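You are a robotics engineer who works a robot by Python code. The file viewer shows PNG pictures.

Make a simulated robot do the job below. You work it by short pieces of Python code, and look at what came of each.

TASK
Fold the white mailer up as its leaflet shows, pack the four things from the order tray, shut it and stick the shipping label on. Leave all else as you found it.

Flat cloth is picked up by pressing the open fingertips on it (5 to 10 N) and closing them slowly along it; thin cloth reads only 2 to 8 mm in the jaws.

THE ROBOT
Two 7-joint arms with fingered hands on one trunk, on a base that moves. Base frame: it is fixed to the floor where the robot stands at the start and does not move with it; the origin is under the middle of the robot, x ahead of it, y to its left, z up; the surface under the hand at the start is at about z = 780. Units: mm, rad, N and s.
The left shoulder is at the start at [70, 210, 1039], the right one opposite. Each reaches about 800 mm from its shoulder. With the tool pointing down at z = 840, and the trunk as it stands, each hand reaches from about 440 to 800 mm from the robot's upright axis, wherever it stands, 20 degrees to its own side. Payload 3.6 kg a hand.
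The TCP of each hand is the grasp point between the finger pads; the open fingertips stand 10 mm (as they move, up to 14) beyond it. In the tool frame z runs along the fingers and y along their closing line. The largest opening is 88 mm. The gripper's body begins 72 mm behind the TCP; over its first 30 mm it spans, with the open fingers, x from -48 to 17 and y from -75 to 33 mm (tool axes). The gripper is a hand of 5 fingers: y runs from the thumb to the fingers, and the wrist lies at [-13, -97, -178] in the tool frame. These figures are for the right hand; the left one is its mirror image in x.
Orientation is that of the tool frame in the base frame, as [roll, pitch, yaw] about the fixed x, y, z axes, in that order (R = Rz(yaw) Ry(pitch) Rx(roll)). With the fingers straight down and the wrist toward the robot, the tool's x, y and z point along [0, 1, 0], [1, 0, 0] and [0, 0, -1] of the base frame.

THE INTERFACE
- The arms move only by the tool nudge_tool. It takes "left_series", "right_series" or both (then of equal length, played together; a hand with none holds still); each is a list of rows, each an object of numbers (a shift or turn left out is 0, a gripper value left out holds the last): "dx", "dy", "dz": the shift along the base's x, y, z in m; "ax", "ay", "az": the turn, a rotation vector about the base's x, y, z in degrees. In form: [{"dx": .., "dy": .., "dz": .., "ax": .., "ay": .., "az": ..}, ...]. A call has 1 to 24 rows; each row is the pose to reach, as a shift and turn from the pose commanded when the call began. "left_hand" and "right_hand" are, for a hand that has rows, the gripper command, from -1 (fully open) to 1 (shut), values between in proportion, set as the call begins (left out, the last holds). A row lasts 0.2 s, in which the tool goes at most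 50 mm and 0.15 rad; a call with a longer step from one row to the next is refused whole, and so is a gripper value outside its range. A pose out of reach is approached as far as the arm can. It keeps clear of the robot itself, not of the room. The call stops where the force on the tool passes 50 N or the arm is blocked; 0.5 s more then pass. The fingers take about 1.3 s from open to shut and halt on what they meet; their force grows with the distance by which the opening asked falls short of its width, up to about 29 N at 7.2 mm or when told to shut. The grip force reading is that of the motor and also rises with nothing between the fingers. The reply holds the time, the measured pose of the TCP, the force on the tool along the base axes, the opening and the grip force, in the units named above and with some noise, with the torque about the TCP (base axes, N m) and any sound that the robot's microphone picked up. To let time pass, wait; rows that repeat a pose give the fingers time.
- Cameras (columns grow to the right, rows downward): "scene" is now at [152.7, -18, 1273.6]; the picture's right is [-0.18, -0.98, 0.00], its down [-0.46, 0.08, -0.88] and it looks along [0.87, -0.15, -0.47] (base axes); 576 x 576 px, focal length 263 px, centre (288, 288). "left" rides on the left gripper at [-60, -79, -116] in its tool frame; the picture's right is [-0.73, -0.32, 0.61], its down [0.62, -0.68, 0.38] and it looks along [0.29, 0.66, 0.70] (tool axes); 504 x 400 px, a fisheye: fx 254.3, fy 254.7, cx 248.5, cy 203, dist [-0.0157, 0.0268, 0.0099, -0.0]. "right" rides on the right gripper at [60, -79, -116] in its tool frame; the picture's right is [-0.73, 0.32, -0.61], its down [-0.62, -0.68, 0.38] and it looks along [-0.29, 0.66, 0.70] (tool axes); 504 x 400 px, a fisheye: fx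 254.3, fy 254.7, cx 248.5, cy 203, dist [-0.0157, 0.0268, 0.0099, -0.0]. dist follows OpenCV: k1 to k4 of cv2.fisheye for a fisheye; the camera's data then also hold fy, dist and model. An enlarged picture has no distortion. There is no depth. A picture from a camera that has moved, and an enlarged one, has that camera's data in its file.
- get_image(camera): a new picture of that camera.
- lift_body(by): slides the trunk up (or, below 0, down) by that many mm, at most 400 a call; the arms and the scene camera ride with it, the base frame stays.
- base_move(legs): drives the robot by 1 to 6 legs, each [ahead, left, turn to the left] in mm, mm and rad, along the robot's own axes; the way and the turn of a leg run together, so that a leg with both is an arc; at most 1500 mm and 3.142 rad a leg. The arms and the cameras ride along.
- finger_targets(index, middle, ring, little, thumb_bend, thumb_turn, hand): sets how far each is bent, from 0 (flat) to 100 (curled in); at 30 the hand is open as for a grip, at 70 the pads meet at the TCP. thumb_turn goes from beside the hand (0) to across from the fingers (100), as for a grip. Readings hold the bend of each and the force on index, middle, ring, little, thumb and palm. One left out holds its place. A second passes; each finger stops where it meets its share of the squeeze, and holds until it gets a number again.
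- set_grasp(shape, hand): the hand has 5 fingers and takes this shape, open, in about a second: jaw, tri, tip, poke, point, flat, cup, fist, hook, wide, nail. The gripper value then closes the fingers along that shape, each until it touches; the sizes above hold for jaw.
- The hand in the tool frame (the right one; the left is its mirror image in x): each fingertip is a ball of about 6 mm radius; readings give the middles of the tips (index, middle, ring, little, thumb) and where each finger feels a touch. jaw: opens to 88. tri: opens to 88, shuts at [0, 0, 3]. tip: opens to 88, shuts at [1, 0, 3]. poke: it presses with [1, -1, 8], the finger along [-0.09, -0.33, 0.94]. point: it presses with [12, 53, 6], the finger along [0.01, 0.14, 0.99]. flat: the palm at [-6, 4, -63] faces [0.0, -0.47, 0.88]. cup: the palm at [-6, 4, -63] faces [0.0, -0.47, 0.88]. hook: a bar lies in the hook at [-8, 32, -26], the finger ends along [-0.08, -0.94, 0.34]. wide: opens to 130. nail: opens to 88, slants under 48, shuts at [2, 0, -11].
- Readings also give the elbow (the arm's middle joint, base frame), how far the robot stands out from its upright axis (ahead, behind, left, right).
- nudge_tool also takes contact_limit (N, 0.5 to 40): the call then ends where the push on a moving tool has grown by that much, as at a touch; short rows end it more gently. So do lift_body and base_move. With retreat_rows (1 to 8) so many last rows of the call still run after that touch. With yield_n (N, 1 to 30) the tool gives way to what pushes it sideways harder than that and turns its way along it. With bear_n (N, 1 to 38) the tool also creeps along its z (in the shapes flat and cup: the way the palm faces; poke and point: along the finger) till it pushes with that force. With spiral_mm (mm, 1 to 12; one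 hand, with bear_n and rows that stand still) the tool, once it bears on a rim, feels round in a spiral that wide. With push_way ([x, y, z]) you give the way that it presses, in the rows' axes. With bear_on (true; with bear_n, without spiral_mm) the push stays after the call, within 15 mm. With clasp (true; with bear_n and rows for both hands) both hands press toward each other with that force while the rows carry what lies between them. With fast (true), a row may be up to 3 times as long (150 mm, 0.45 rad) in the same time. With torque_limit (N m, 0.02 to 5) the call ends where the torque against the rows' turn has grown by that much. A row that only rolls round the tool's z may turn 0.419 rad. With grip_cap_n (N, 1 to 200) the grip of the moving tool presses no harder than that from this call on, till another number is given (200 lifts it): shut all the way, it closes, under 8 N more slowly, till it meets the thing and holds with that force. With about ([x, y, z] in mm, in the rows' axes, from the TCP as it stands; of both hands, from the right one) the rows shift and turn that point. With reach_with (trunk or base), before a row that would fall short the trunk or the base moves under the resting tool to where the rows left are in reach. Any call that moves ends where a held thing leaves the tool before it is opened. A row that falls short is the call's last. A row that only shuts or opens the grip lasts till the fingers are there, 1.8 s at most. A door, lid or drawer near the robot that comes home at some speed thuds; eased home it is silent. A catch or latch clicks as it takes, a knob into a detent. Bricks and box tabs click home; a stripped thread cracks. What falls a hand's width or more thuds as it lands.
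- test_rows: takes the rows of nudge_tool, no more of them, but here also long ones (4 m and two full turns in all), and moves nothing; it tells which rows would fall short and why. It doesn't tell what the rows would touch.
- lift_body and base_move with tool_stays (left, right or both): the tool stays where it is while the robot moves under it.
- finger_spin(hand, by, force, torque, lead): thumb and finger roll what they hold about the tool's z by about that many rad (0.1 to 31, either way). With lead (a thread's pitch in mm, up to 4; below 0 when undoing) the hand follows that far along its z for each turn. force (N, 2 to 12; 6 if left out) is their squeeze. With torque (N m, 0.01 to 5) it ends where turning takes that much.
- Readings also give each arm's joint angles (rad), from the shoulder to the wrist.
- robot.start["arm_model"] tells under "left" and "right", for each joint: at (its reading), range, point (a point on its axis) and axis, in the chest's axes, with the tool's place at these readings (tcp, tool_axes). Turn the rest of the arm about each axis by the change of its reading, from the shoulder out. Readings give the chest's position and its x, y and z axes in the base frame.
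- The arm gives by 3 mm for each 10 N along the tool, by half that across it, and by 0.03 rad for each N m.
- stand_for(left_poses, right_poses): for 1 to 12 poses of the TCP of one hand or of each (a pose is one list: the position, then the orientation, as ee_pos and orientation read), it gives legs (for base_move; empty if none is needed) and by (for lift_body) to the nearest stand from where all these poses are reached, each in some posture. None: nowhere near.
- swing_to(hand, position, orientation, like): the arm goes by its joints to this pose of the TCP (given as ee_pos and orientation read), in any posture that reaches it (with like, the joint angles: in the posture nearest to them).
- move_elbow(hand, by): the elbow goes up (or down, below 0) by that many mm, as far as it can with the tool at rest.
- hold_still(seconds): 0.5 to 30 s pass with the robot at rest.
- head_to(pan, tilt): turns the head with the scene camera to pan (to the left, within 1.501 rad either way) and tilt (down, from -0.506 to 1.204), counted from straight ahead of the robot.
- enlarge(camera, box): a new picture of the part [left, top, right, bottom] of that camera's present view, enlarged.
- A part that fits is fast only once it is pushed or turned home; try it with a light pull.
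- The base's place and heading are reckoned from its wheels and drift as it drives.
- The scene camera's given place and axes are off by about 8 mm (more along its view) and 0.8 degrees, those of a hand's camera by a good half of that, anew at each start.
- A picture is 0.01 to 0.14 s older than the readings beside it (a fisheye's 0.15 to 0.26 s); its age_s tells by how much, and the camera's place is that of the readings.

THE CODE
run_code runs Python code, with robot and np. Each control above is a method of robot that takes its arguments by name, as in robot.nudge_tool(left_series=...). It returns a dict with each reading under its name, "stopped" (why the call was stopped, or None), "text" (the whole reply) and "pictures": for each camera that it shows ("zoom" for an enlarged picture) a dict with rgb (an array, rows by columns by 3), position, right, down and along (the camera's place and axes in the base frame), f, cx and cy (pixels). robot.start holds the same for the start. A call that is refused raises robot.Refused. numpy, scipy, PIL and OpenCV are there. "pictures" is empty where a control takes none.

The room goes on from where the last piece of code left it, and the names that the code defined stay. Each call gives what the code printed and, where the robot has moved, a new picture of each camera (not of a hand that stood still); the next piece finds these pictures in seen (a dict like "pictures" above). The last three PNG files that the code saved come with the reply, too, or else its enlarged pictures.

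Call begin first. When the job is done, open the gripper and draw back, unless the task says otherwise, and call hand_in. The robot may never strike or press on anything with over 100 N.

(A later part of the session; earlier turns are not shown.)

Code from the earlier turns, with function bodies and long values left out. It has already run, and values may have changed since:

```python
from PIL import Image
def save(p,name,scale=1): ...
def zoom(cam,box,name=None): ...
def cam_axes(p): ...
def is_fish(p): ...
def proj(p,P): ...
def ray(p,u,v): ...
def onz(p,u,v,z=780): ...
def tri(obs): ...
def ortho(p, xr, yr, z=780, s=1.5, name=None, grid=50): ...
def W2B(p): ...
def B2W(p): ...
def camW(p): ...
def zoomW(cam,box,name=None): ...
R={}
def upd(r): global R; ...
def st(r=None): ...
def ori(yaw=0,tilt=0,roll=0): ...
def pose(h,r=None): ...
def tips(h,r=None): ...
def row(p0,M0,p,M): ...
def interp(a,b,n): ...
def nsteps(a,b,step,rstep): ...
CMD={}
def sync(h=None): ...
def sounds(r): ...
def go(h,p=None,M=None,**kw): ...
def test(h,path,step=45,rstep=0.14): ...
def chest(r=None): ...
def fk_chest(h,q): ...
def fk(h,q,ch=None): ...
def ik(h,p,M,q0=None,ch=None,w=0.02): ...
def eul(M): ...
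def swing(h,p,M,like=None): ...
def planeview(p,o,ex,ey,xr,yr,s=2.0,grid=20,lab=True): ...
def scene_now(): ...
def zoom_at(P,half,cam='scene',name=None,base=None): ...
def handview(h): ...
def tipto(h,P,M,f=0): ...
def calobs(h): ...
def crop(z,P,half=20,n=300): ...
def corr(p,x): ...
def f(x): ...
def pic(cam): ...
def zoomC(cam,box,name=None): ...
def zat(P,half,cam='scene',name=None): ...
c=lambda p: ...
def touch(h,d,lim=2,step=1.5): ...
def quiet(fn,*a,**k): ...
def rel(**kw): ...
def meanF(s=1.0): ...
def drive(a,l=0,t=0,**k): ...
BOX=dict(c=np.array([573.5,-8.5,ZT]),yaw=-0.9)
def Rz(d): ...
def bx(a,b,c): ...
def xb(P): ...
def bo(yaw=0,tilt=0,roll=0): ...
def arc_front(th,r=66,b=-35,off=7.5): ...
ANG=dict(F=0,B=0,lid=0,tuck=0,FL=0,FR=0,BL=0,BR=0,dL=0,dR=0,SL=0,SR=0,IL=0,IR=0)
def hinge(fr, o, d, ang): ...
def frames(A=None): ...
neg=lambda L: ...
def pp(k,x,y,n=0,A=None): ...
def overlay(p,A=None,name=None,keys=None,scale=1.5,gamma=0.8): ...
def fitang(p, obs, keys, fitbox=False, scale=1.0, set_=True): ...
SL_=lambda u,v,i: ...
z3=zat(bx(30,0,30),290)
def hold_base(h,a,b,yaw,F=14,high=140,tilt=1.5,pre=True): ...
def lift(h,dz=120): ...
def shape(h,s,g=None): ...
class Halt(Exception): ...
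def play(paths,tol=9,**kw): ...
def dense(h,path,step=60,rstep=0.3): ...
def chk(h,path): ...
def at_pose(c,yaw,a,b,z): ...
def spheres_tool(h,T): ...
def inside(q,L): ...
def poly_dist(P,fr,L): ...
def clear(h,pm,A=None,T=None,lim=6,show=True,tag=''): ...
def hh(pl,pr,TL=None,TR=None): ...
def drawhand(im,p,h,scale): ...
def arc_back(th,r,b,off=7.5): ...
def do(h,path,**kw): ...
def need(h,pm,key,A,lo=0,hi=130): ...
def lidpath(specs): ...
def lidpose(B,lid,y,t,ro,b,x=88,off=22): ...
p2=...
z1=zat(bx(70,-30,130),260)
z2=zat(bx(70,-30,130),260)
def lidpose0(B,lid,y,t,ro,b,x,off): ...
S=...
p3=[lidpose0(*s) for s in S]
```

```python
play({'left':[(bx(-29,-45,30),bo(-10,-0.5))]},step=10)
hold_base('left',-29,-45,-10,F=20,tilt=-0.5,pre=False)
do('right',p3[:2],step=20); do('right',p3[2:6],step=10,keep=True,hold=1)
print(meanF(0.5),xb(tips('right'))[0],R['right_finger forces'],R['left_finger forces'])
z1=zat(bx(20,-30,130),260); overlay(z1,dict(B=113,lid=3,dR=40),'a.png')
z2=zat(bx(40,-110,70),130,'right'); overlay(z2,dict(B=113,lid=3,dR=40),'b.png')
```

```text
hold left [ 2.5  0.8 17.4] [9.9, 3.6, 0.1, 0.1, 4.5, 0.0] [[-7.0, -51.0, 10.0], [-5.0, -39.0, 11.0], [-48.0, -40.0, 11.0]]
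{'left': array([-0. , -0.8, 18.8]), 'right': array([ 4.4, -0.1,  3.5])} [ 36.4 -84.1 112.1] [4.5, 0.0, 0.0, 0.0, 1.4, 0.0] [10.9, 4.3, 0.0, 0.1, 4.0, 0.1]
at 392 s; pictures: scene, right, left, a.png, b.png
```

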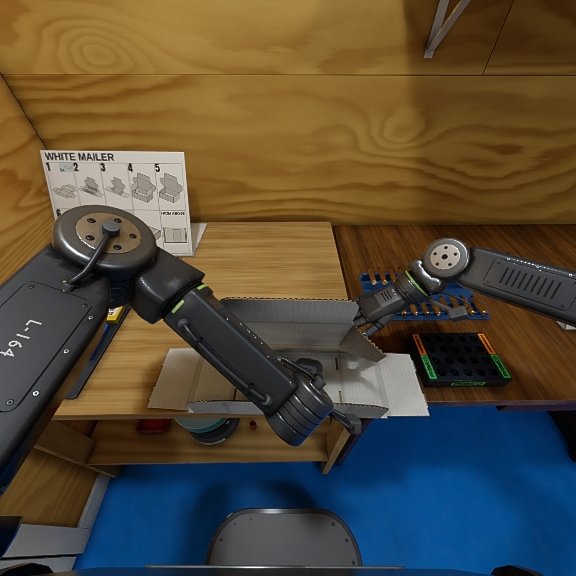

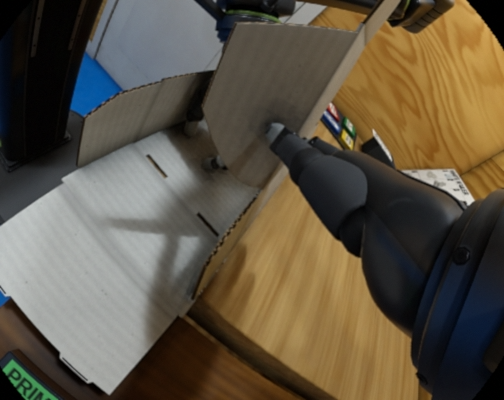

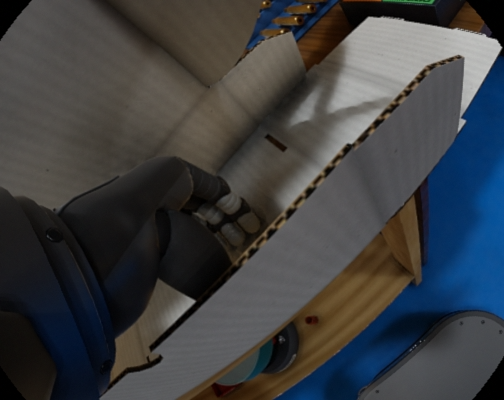

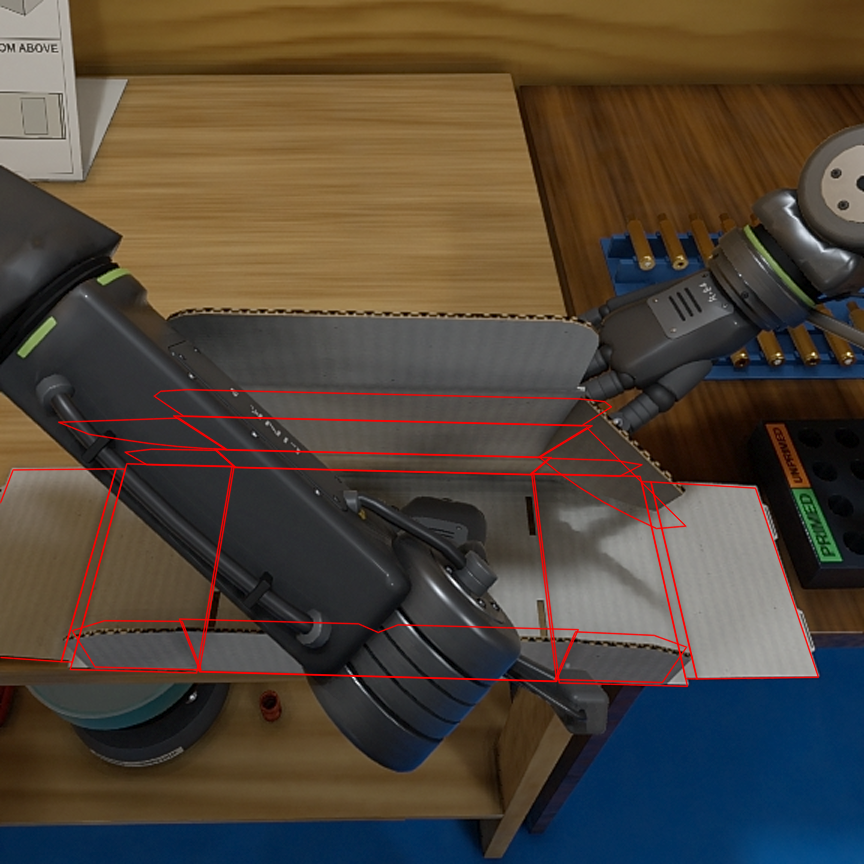

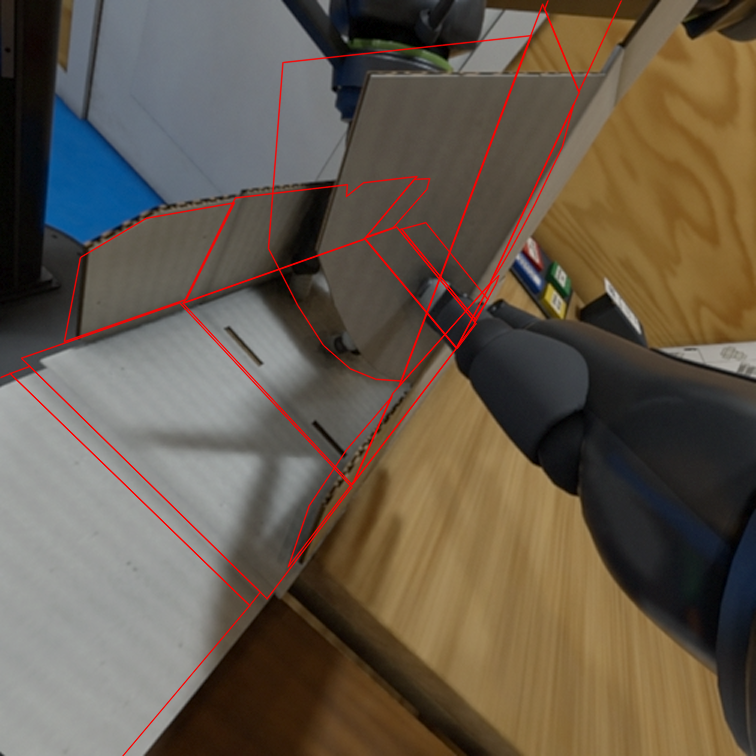

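```python
M=CMD['right'][1]
do('right',[tipto('right',bx(36,-85,98),M,0),tipto('right',bx(32,-85,86),M,0)],step=4,keep=True,hold=2)
print(meanF(0.5),xb(tips('right'))[0],R['right_finger forces'],R['left_finger forces'])
z2=zat(bx(40,-110,70),130,'right'); overlay(z2,dict(B=122,lid=-20,dR=45),'b.png')
do('right',[tipto('right',bx(55,-85,100),M,0),tipto('right',bx(125,-88,115),M,0)],step=10,keep=True)
do('right',[tipto('right',bx(135,-220,115),bo(95,5,0),0)],step=20)
z1=zat(bx(20,-30,130),260); overlay(z1,dict(B=90,lid=0,dR=35),'a.png')
```

```text
{'left': array([ 0.4,  0.4, 19.6]), 'right': array([ 5.5, -1.5,  3.5])} [ 32.5 -84.8  87.4] [4.9, 0.1, 0.1, 0.1, 2.0, 0.0] [9.7, 7.7, 0.0, 0.0, 2.1, 0.1]
at 400 s; pictures: scene, right, b.png, a.png
```

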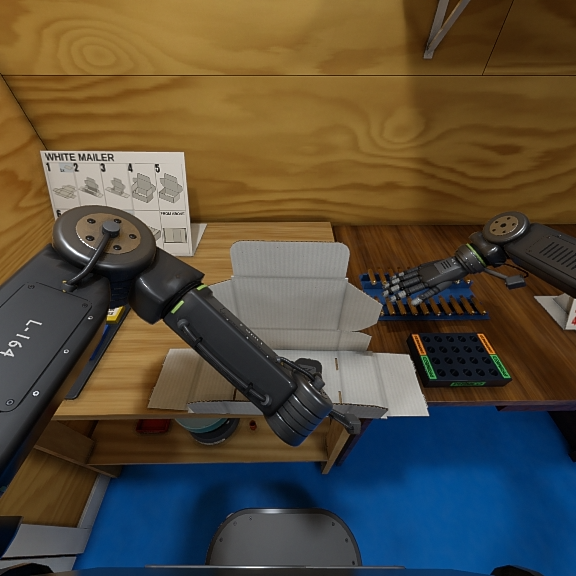

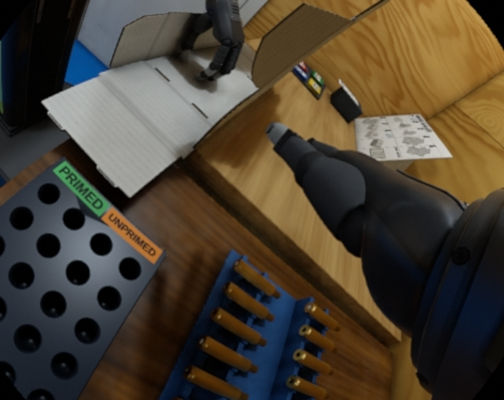

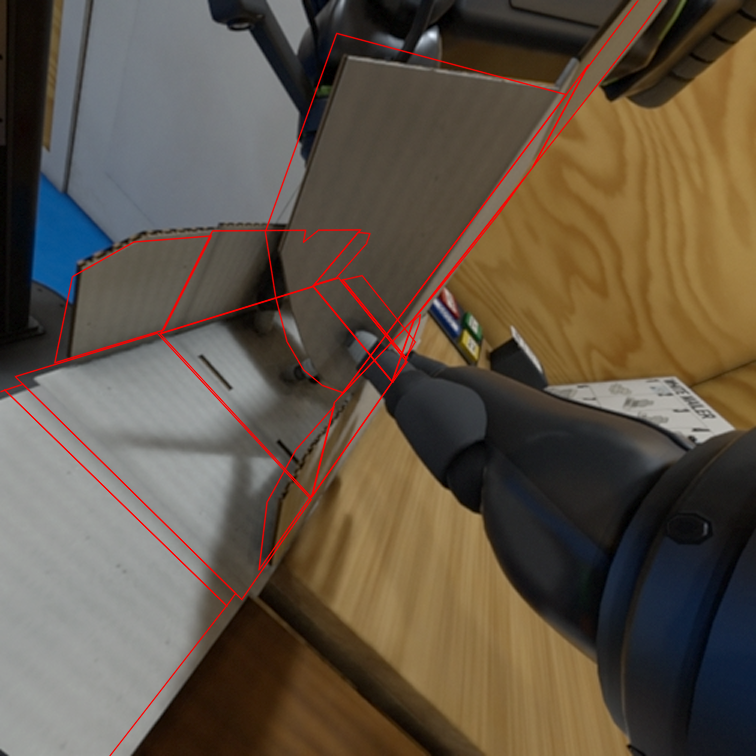

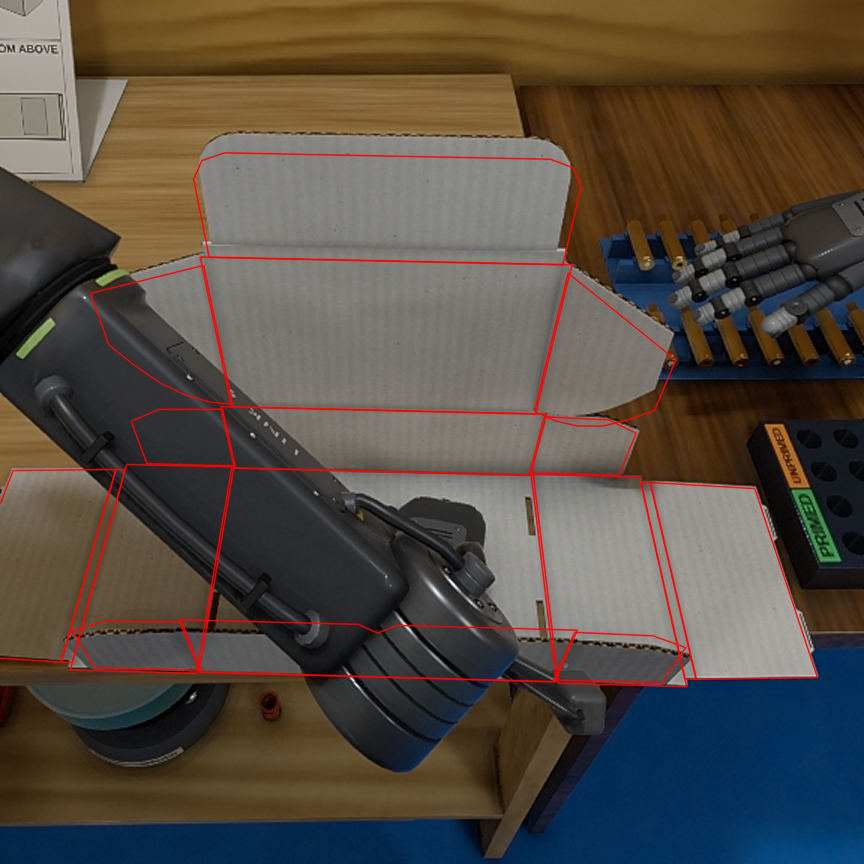

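```python
p,M=CMD['left']
play({'left':[(p+[0,0,14],M),(p+[10,0,30],M),(p+[10,0,130],M),([500,230,960],ori(-30,0))]},keep=True,step=20)
do('right',[tipto('right',bx(100,-270,170),bo(60,0,0),0)])
ANG.update(B=89,lid=-4,dR=35)
z1=zat(bx(0,0,100),300); overlay(z1,None,'a.png')
z2=zat(bx(0,60,60),170,'left'); overlay(z2,None,'b.png')
z3=zat(bx(0,-110,60),170,'right'); overlay(z3,None,'c.png')
```

```text
left off by 169.3 mm 11.4 deg
['left hand out of reach, approached as far as the arm can: row 14 (row 14: joint 4 at its end (1 is at the shoulder); short by 18.0 mm and 0.017 rad)']
Traceback (most recent call last):
  File "code60", line 2, in <module>
    play({'left':[(p+[0,0,14],M),(p+[10,0,30],M),(p+[10,0,130],M),([500,230,960],ori(-30,0))]},keep=True,step=20)
    ~~~~^^^^^^^^^^^^^^^^^^^^^^^^^^^^^^^^^^^^^^^^^^^^^^^^^^^^^^^^^^^^^^^^^^^^^^^^^^^^^^^^^^^^^^^^^^^^^^^^^^^^^^^^^
  File "code39", line 11, in play
    print([l for l in r['text'].split('\n') if 'short' in l]); sync(h); raise Halt(f'{h} off by {e:.1f}')
                                                                        ^^^^^^^^^^^^^^^^^^^^^^^^^^^^^^^^^
Halt: left off by 169.3
at 403 s; pictures: scene, left
```

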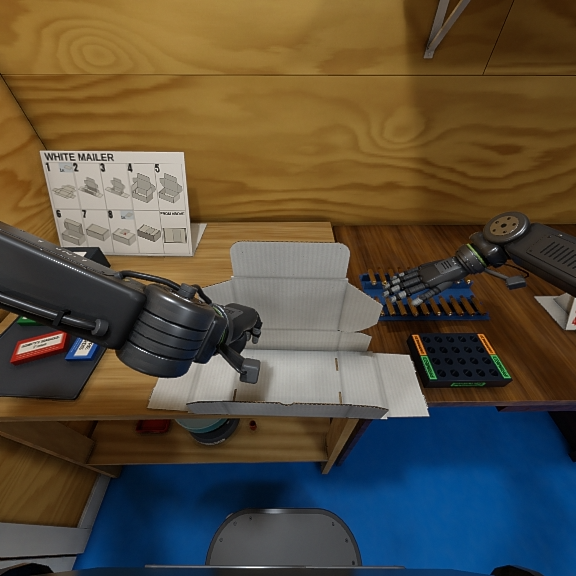

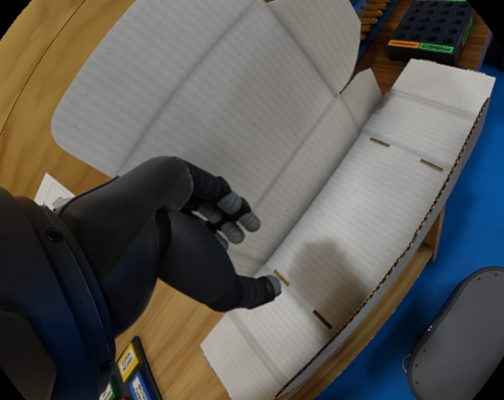

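```python
do('right',[tipto('right',bx(135,-290,170),bo(80,0,0),0)])
drive(-100)
do('left',[([500,230,960],ori(-50,0))])
do('right',[([500,-280,960],ori(50,0))])
ANG.update(B=89,lid=-4,dR=35)
z1=zat(bx(0,0,100),300); overlay(z1,None,'a.png')
z2=zat(bx(0,60,60),170,'left'); overlay(z2,None,'b.png')
z3=zat(bx(0,-110,60),170,'right'); overlay(z3,None,'c.png')
```

```text
base W [26.3  0.2] 0.11459155902616475 None
at 410 s; pictures: scene, right, left, a.png, b.png, c.png
```

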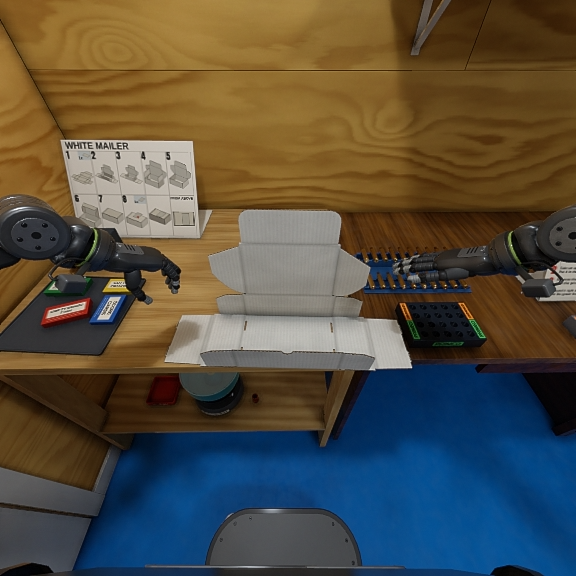

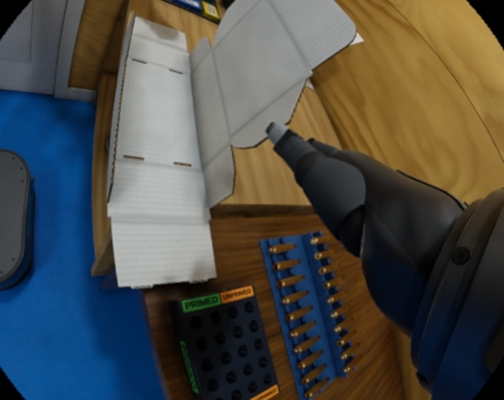

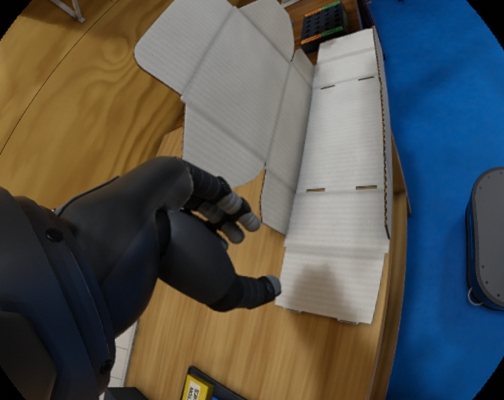

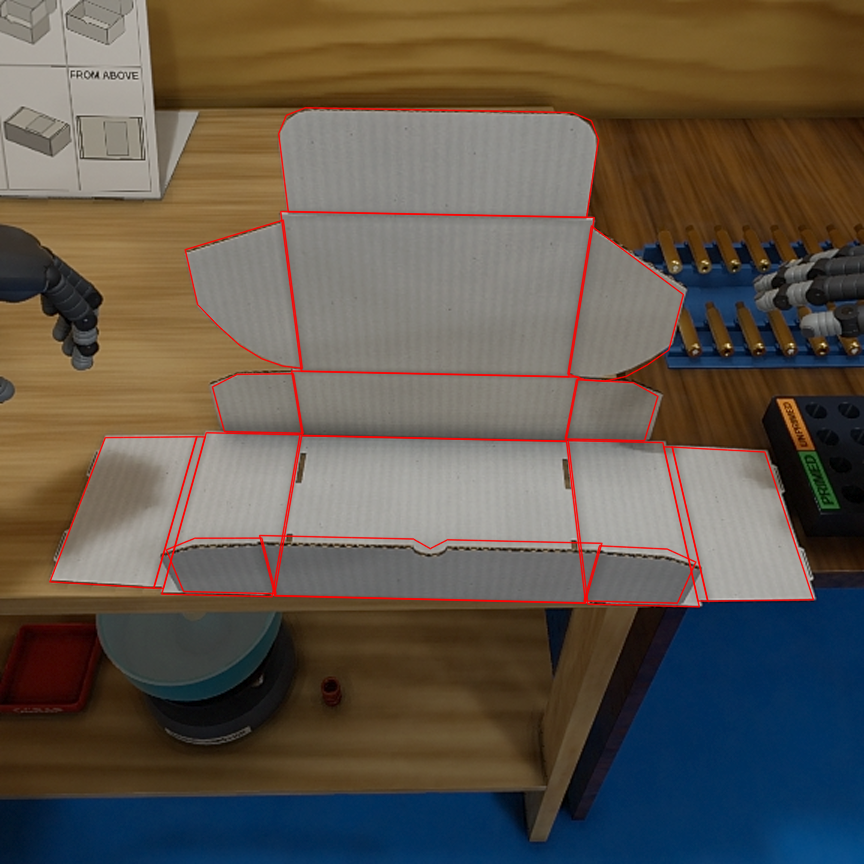

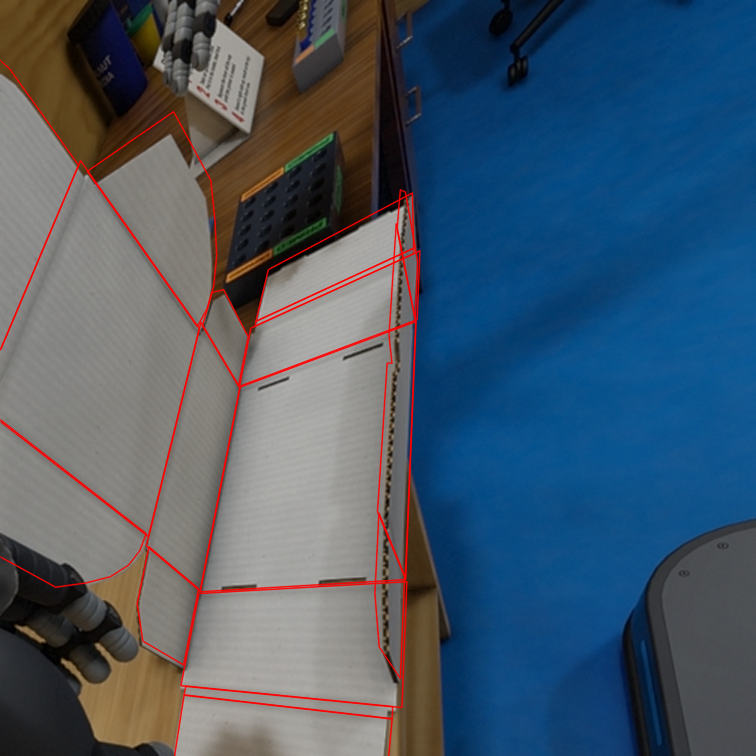

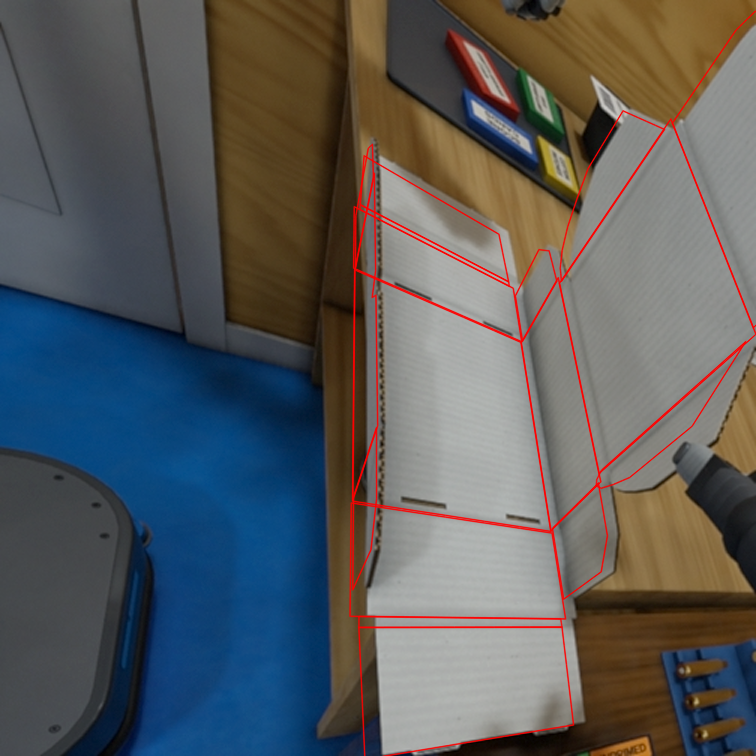

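```python
fitang(z1,[('F',67,0,431,554)],['F'],scale=1.5)
play({'left':[pose('left')]},grip={'left':-0.4},hold=7)
upd(robot.set_grasp(shape='jaw',hand='right')); play({'right':[pose('right')]},grip={'right':0.1},hold=8)
print(R['left_grip_width'],R['right_grip_width'],R['right_fingertips'])
clear('left',(bx(-5,10,13),bo(-60,0)),lim=20)
def pinch_pose(key,x,y,A,slope,h='right'):
    # jaw across panel `key`, coming in from its free end, fingers on its outer (far) face
    O,ex,ey,n=frames(A)[key]; up=ey if ey[2]>0 else -ey
    z=-ex*np.cos(np.radians(slope))-up*np.sin(np.radians(slope)); yy=-n
    return (O+x*ex+y*ey, np.column_stack([np.cross(yy,z),yy,z]))
pa=[pinch_pose('dR',x,92,dict(dR=38),30) for x in(110,48)]
pb=[pinch_pose('dR',48,92,dict(dR=a),30) for a in(25,10,-5,-17)]
print(chk('right',pa+pb)); clear('right',pa[1],dict(dR=38),lim=15)
```

```text
{'F': 87.2} {'c': array([517.9,  -5.8, 778.8]), 'yaw': -0.9527795250363269} res [-1.1 -0. ]
60.8 39.1 [[4.8, 26.1, 2.4], [-9.0, 24.8, 2.5], [-23.0, 26.2, 0.5], [-36.4, 28.2, -10.3], [0.3, -26.2, 2.9]]
 left base/index:1 base/thumb:1 base/middle:2 base/ring:4 table/index:4 table/thumb:4 table/middle:5 table/ring:7 base/little:16 table/little:18
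True
 right clear
at 417 s; pictures: scene, right, left
```

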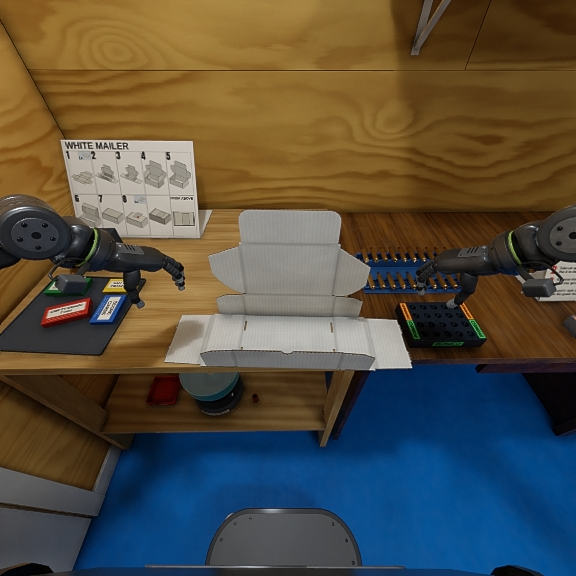

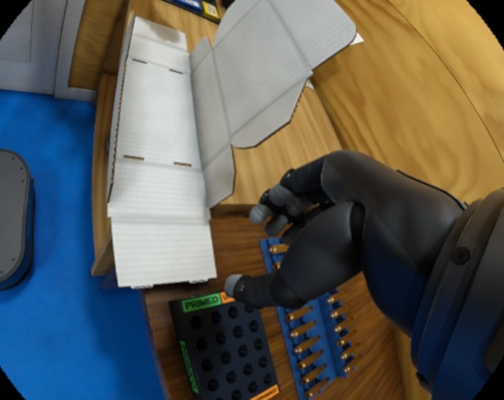

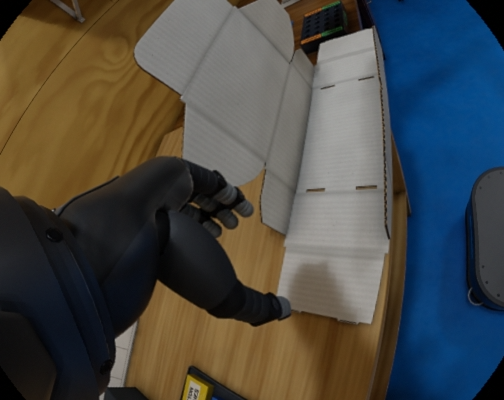

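```python
do('left',[(bx(-10,90,140),bo(-60,0)),(bx(-5,10,120),bo(-60,0))])
hold_base('left',-5,10,-60,F=18,tilt=0,pre=False)
pa=[pinch_pose('dR',x,92,dict(dR=38),35) for x in(115,46)]
do('right',pa[:1]); do('right',pa[1:],step=15)
z1=zat(bx(40,-110,150),150); overlay(z1,None,'a.png'); print(R['right_finger forces'])
```

```text
hold left [ 0.7  1.1 18.3] [3.0, 7.1, 0.0, 0.0, 8.0, 0.1] [[7.0, -24.0, 10.0], [21.0, -18.0, 11.0], [-24.0, 39.0, 10.0]]
[0.1, 0.0, 0.0, 0.1, 0.1, 0.1]
at 432 s; pictures: scene, right, left, a.png
```

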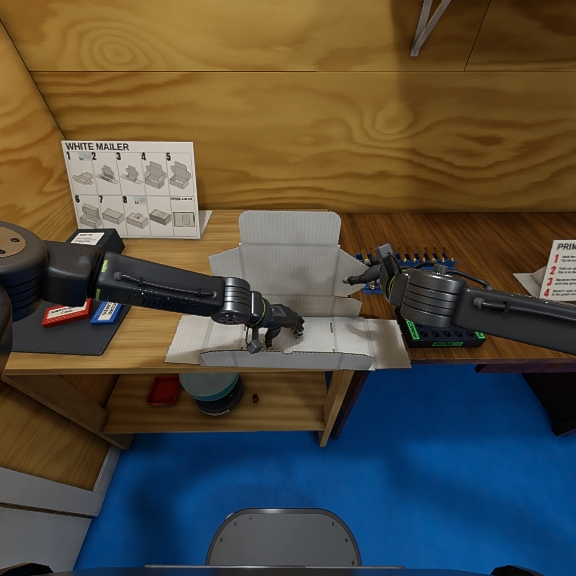

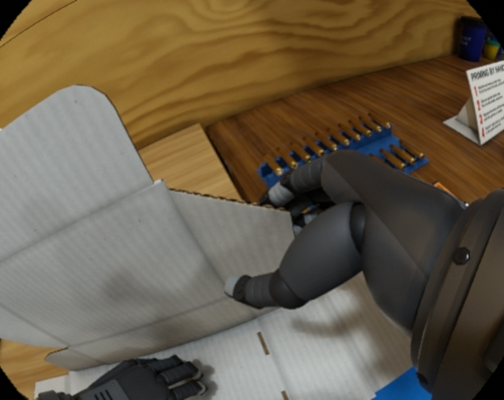

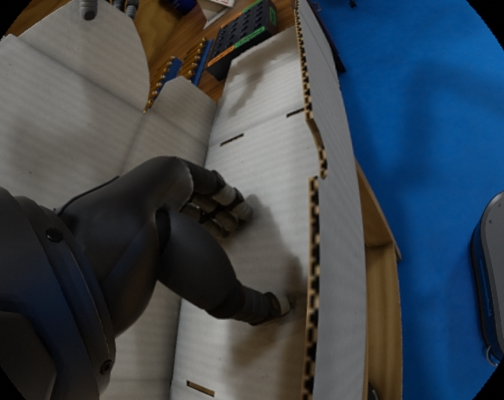

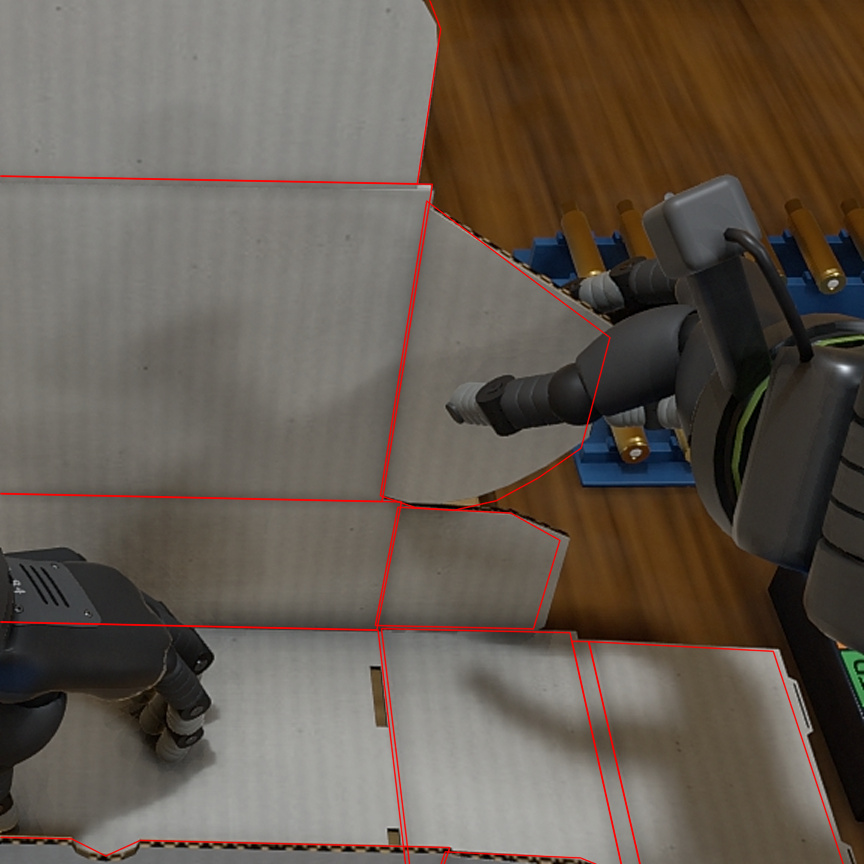

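```python
def grip(h,g,cap=None,hold=6):
    kw={} if cap is None else dict(grip_cap_n=cap)
    play({h:[CMD[h]]},grip={h:g},hold=hold,keep=True,quiet=True,**kw); print('grip',h,R[h+'_grip_width'],R[h+'_grasp_force'],R[h+'_finger forces'])
grip('right',1,cap=15)
def pp2(a,extra):
    p,M=pinch_pose('dR',46,92,dict(dR=a),35); return (p,Rz(extra)@M)
do('right',[pp2(25,6),pp2(10,9),pp2(-3,10),pp2(-15,10)],step=6,rstep=0.07,keep=True,hold=2)
print(meanF(0.5),R['right_finger forces'])
z1=zat(bx(40,-110,150),150); overlay(z1,dict(dR=-15),'a.png')
```

```text
grip right 0.0 14.7 [4.9, 3.3, 2.7, 1.8, 13.9, 0.0]
{'left': array([ 0.7, -0.7, 19.1]), 'right': array([0.9, 4.2, 2.5])} [9.0, 4.6, 0.0, 0.0, 12.8, 0.0]
at 440 s; pictures: scene, right, a.png
```

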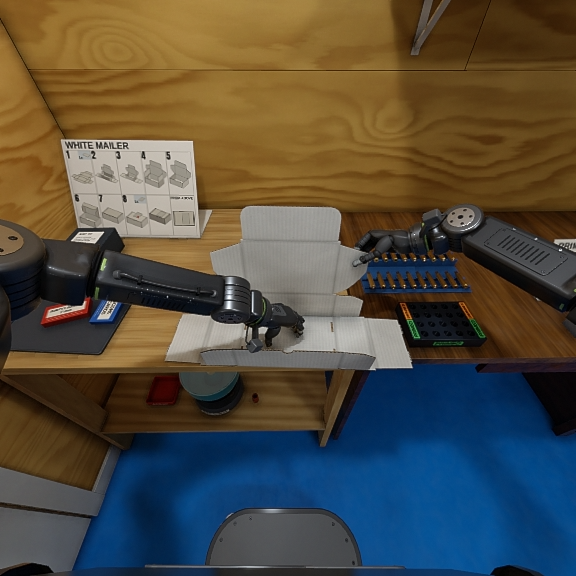

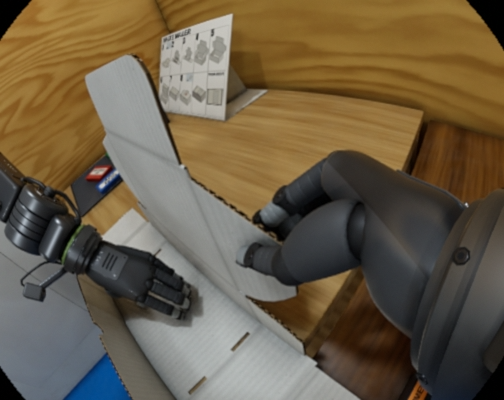

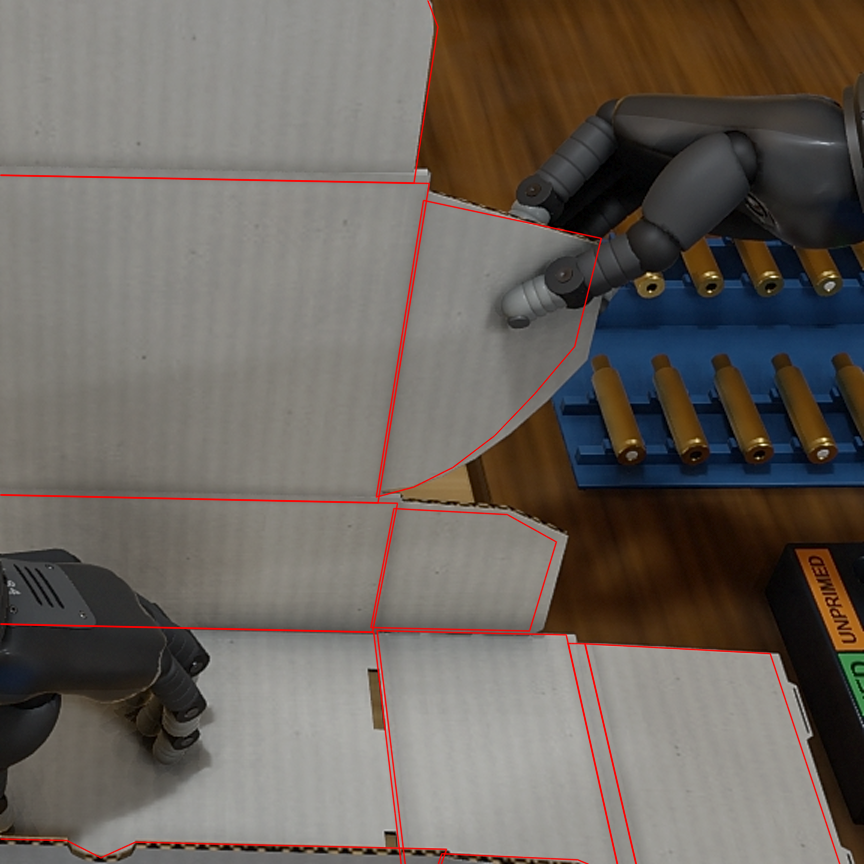

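```python
p,M=pp2(-17,25)
do('right',[(p+[0,3,1],M)],step=6,rstep=0.07,keep=True,hold=2); print(meanF(0.5),R['right_finger forces'])
z1=zat(bx(40,-110,150),150); overlay(z1,dict(dR=-15),'b.png')
p,M=pp2(-3,0)
do('right',[(p+[0,2,0],M)],step=6,rstep=0.1,keep=True)
grip('right',0.2,hold=4)
do('right',[pinch_pose('dR',120,100,dict(dR=0),35)],step=20)
z1=zat(bx(40,-110,150),150); overlay(z1,dict(dR=0),'a.png')
```

```text
{'left': array([ 0.1, -0.9, 19.1]), 'right': array([1. , 2.8, 0.9])} [9.1, 6.5, 0.4, 0.0, 14.0, 0.0]
grip right 34.5 0.0 [0.0, 0.0, 0.0, 0.0, 0.1, 0.1]
at 448 s; pictures: scene, right, b.png, a.png
```

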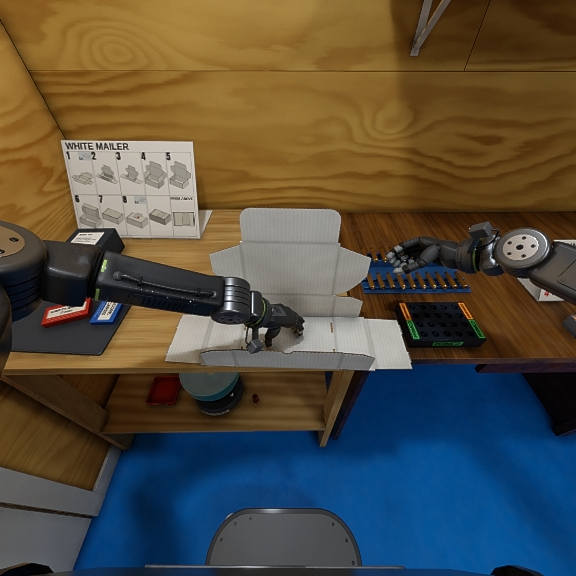

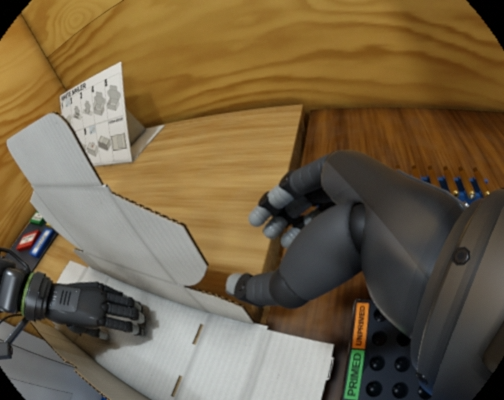

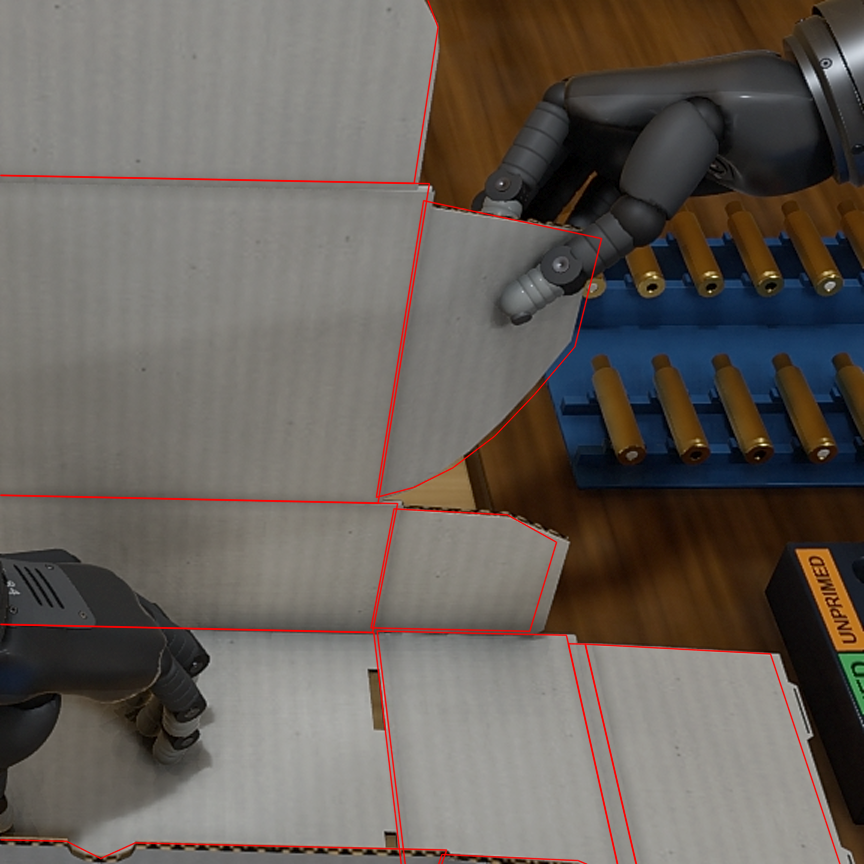

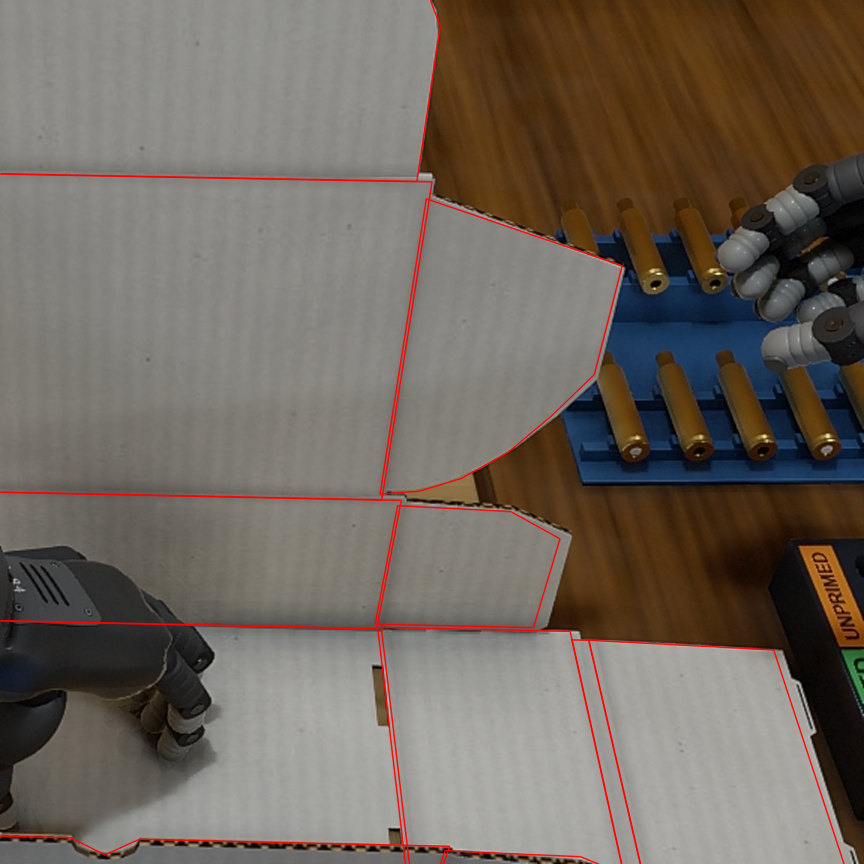

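```python
fitang(z1,[SL_(380,696,3),('SR',79,73.5,579,631)],[],fitbox=False,scale=1.5) if False else None
BOX['c']=BOX['c']+[0,-1.5,0]; ANG.update(dR=0,B=88,lid=-3)
do('right',[(bx(20,-270,150),bo(50,0))])
shape('right','point'); print(R['right_fingertips'])
def flap_pt(key,phi,rad,c,off=7.5):
    sg=1 if key in('FL','BR') else -1
    return pp(key,rad,sg*(c-1.5),-off,{key:phi})
def plan_flap(h,key,specs,lim=3,show=True):
    out=[]
    for phi,rad,c,off,y,t,ro in specs:
        pm=tipto(h,flap_pt(key,phi,rad,c,off),bo(y,t,ro)); out.append(pm)
        if show:
            clear(h,pm,{key:phi},lim=lim,tag=(phi,xb(flap_pt(key,phi,rad,c,off)).round(0).tolist(),hh(*( (pose('left'),pm) if h=='right' else (pm,pose('right'))))[0]))
    print('reach',chk(h,out)); return out
pBR=plan_flap('right','BR',[(0,90,48,22,80,25,0),(0,56,46,18,80,25,0),(5,55,46,7.5,80,25,0),(25,54,48,7.5,78,25,0),(50,53,50,7.5,75,22,0),(75,52,52,7.5,72,20,0),(100,52,54,7.5,70,15,0),(124,52,54,7.5,70,15,0)])
pFR=plan_flap('right','FR',[(0,52,110,25,40,15,0),(0,52,54,20,40,15,0),(5,52,54,7.5,40,15,0),(25,52,54,7.5,45,15,0),(50,52,54,7.5,55,15,0),(75,52,54,7.5,65,15,0),(100,52,54,7.5,78,15,0),(124,52,54,7.5,88,15,0)])
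```

```text
[[12.1, 52.0, -0.1], [-8.3, -5.9, -48.7], [-21.4, -8.4, -52.5], [-30.6, -8.0, -55.3], [14.3, 25.7, -22.6]]
(0, [96.0, -200.0, 47.0], 173) right clear
(0, [92.0, -166.0, 45.0], 140) right clear
(5, [77.0, -165.0, 46.0], 133) right BR/index:0
(25, [58.0, -162.0, 49.0], 125) right BR/index:-0
(50, [39.0, -149.0, 51.0], 109) right BR/index:0
(75, [26.0, -130.0, 54.0], 89) right BR/index:-0
(100, [22.0, -108.0, 56.0], 67) right BR/index:-0
(124, [27.0, -87.0, 56.0], 47) right BR/index:-0
reach True
(0, [-103.0, -162.0, 109.0], 168) right clear
(0, [-95.0, -162.0, 53.0], 156) right clear
(5, [-78.0, -162.0, 54.0], 147) right FR/index:0
(25, [-60.0, -160.0, 55.0], 135) right FR/index:0
(50, [-40.0, -149.0, 56.0], 117) right FR/index:0
(75, [-27.0, -130.0, 56.0], 95) right FR/index:0
(100, [-23.0, -108.0, 57.0], 73) right FR/index:-0
(124, [-28.0, -87.0, 56.0], 57) right FR/index:-0
right hand would fall short: row 3 (row 3: joint 4 at its end (1 is at the shoulder); short by 16.0 mm and 0.035 rad; another posture of the arm reaches the last pose; with reach_with the robot looks for a place from which the rows are in reach)
reach False
at 453 s; pictures: scene, right
```

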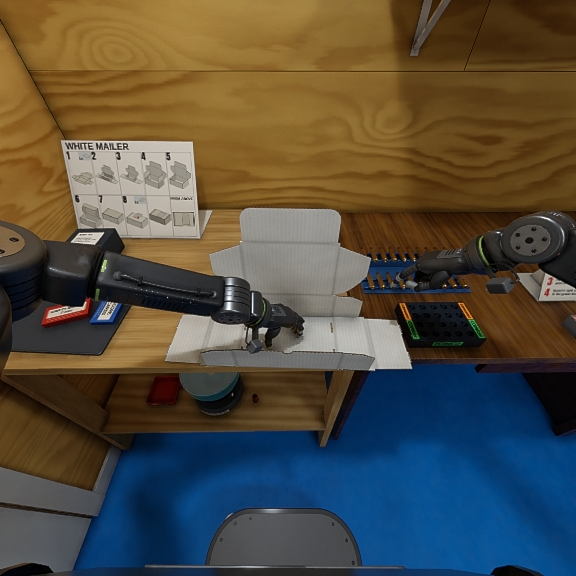

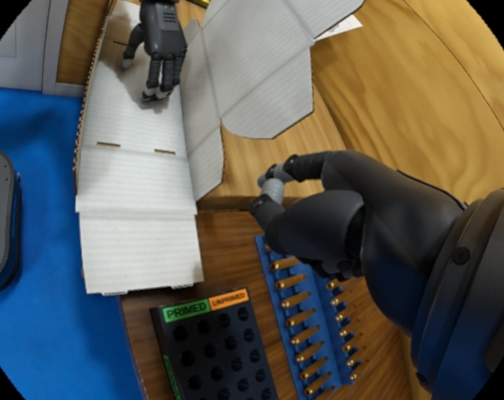

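```python
do('right',[tipto('right',bx(90,-230,70),bo(75,20))]+pBR[:2],step=20)
do('right',pBR[2:],step=7,keep=True,hold=2); print(meanF(0.5),R['right_finger forces'],xb(tips('right'))[0])
z1=zat(bx(20,-110,50),130); i1=overlay(z1,dict(BR=124),scale=1.1)
do('right',[pBR[-2],tipto('right',bx(15,-150,60),bo(70,15)),tipto('right',bx(-20,-200,110),bo(70,10))],step=12,keep=True)
z1=zat(bx(20,-110,50),130); i2=overlay(z1,dict(BR=90),scale=1.1)
Image.fromarray(np.hstack([i1,i2])).save('a.png')
```

```text
{'left': array([ 1.2, -0.1, 17.2]), 'right': array([-0.6, -0.9,  0.3])} [1.0, 0.0, 0.0, 0.1, 0.0, 0.0] [ 28.3 -87.7  54.3]
at 465 s; pictures: scene, right, a.png
```

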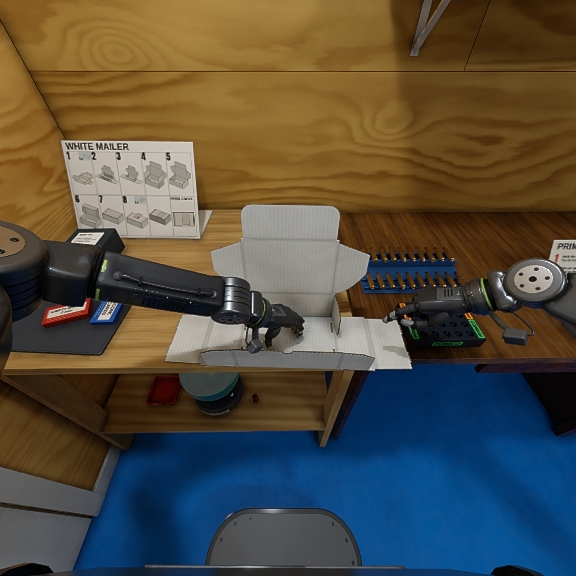

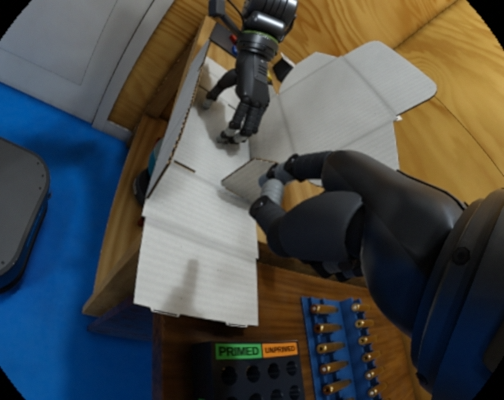

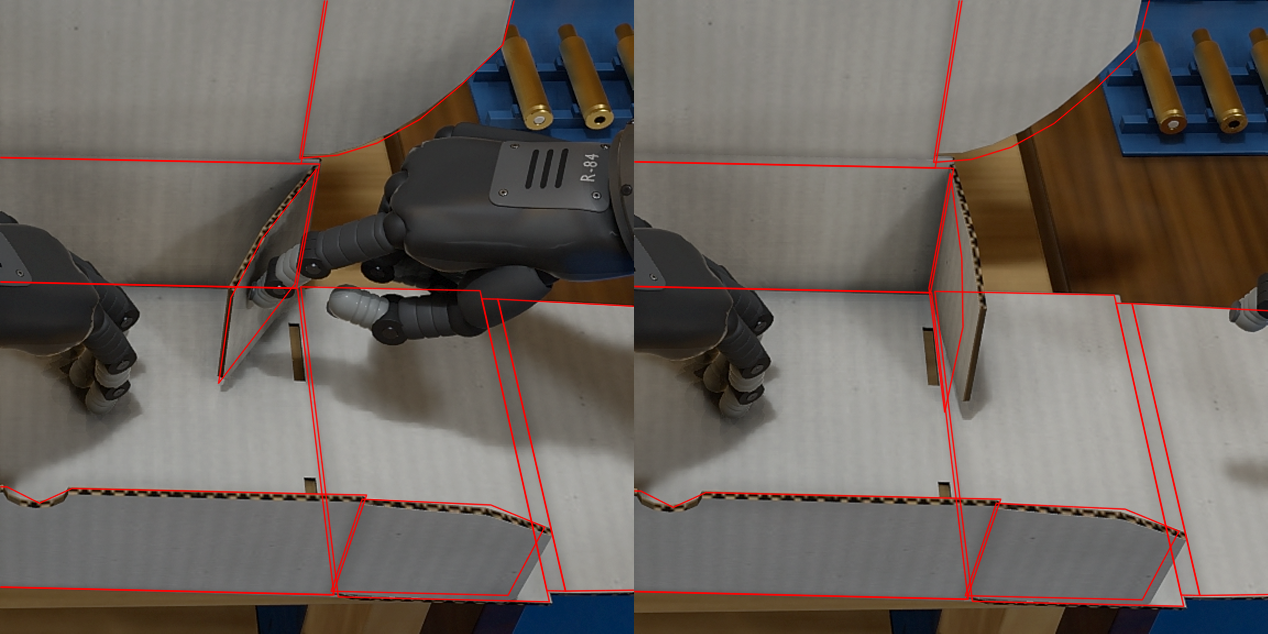

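```python
p=plan_flap('right','BR',[(70,52,54,12,75,20,0),(100,52,52,7.5,75,20,0),(120,52,52,7.5,75,20,0),(135,52,52,7.5,75,20,0)])
do('right',p[:1],step=20); do('right',p[1:],step=7,keep=True,hold=2); print(R['right_finger forces'],xb(tips('right'))[0])
do('right',[p[1],tipto('right',bx(12,-150,54),bo(75,20)),tipto('right',bx(-10,-215,70),bo(70,15))],step=12,keep=True)
z1=zat(bx(20,-110,50),130); overlay(z1,dict(BR=90),'a.png')
pFR=plan_flap('right','FR',[(0,95,70,22,70,10,0),(0,52,54,20,70,10,0),(5,52,54,7.5,70,10,0),(25,52,54,7.5,70,10,0),(50,52,54,7.5,72,12,0),(75,52,54,7.5,78,15,0),(100,52,54,7.5,88,15,0),(120,52,54,7.5,95,15,0),(135,52,54,7.5,100,15,0)])
```

```text
(70, [30.0, -139.0, 56.0], 98) right clear
(100, [22.0, -108.0, 54.0], 66) right BR/index:0
(120, [26.0, -90.0, 54.0], 50) right BR/index:-0
(135, [32.0, -78.0, 53.0], 39) right BR/index:-0
reach True
[1.1, 0.0, 0.0, 0.0, 0.0, 0.1] [ 33.3 -79.3  55.7]
(0, [-98.0, -205.0, 69.0], 194) right clear
(0, [-95.0, -162.0, 53.0], 156) right clear
(5, [-78.0, -162.0, 54.0], 146) right FR/index:-1
(25, [-60.0, -160.0, 55.0], 135) right FR/index:0
(50, [-40.0, -149.0, 56.0], 117) right FR/index:0
(75, [-27.0, -130.0, 56.0], 95) right FR/index:0
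(100, [-23.0, -108.0, 57.0], 73) right FR/index:-0
(120, [-27.0, -90.0, 56.0], 59) right FR/index:-0
(135, [-33.0, -78.0, 56.0], 53) right FR/index:-0
reach True
at 472 s; pictures: scene, right, a.png
```

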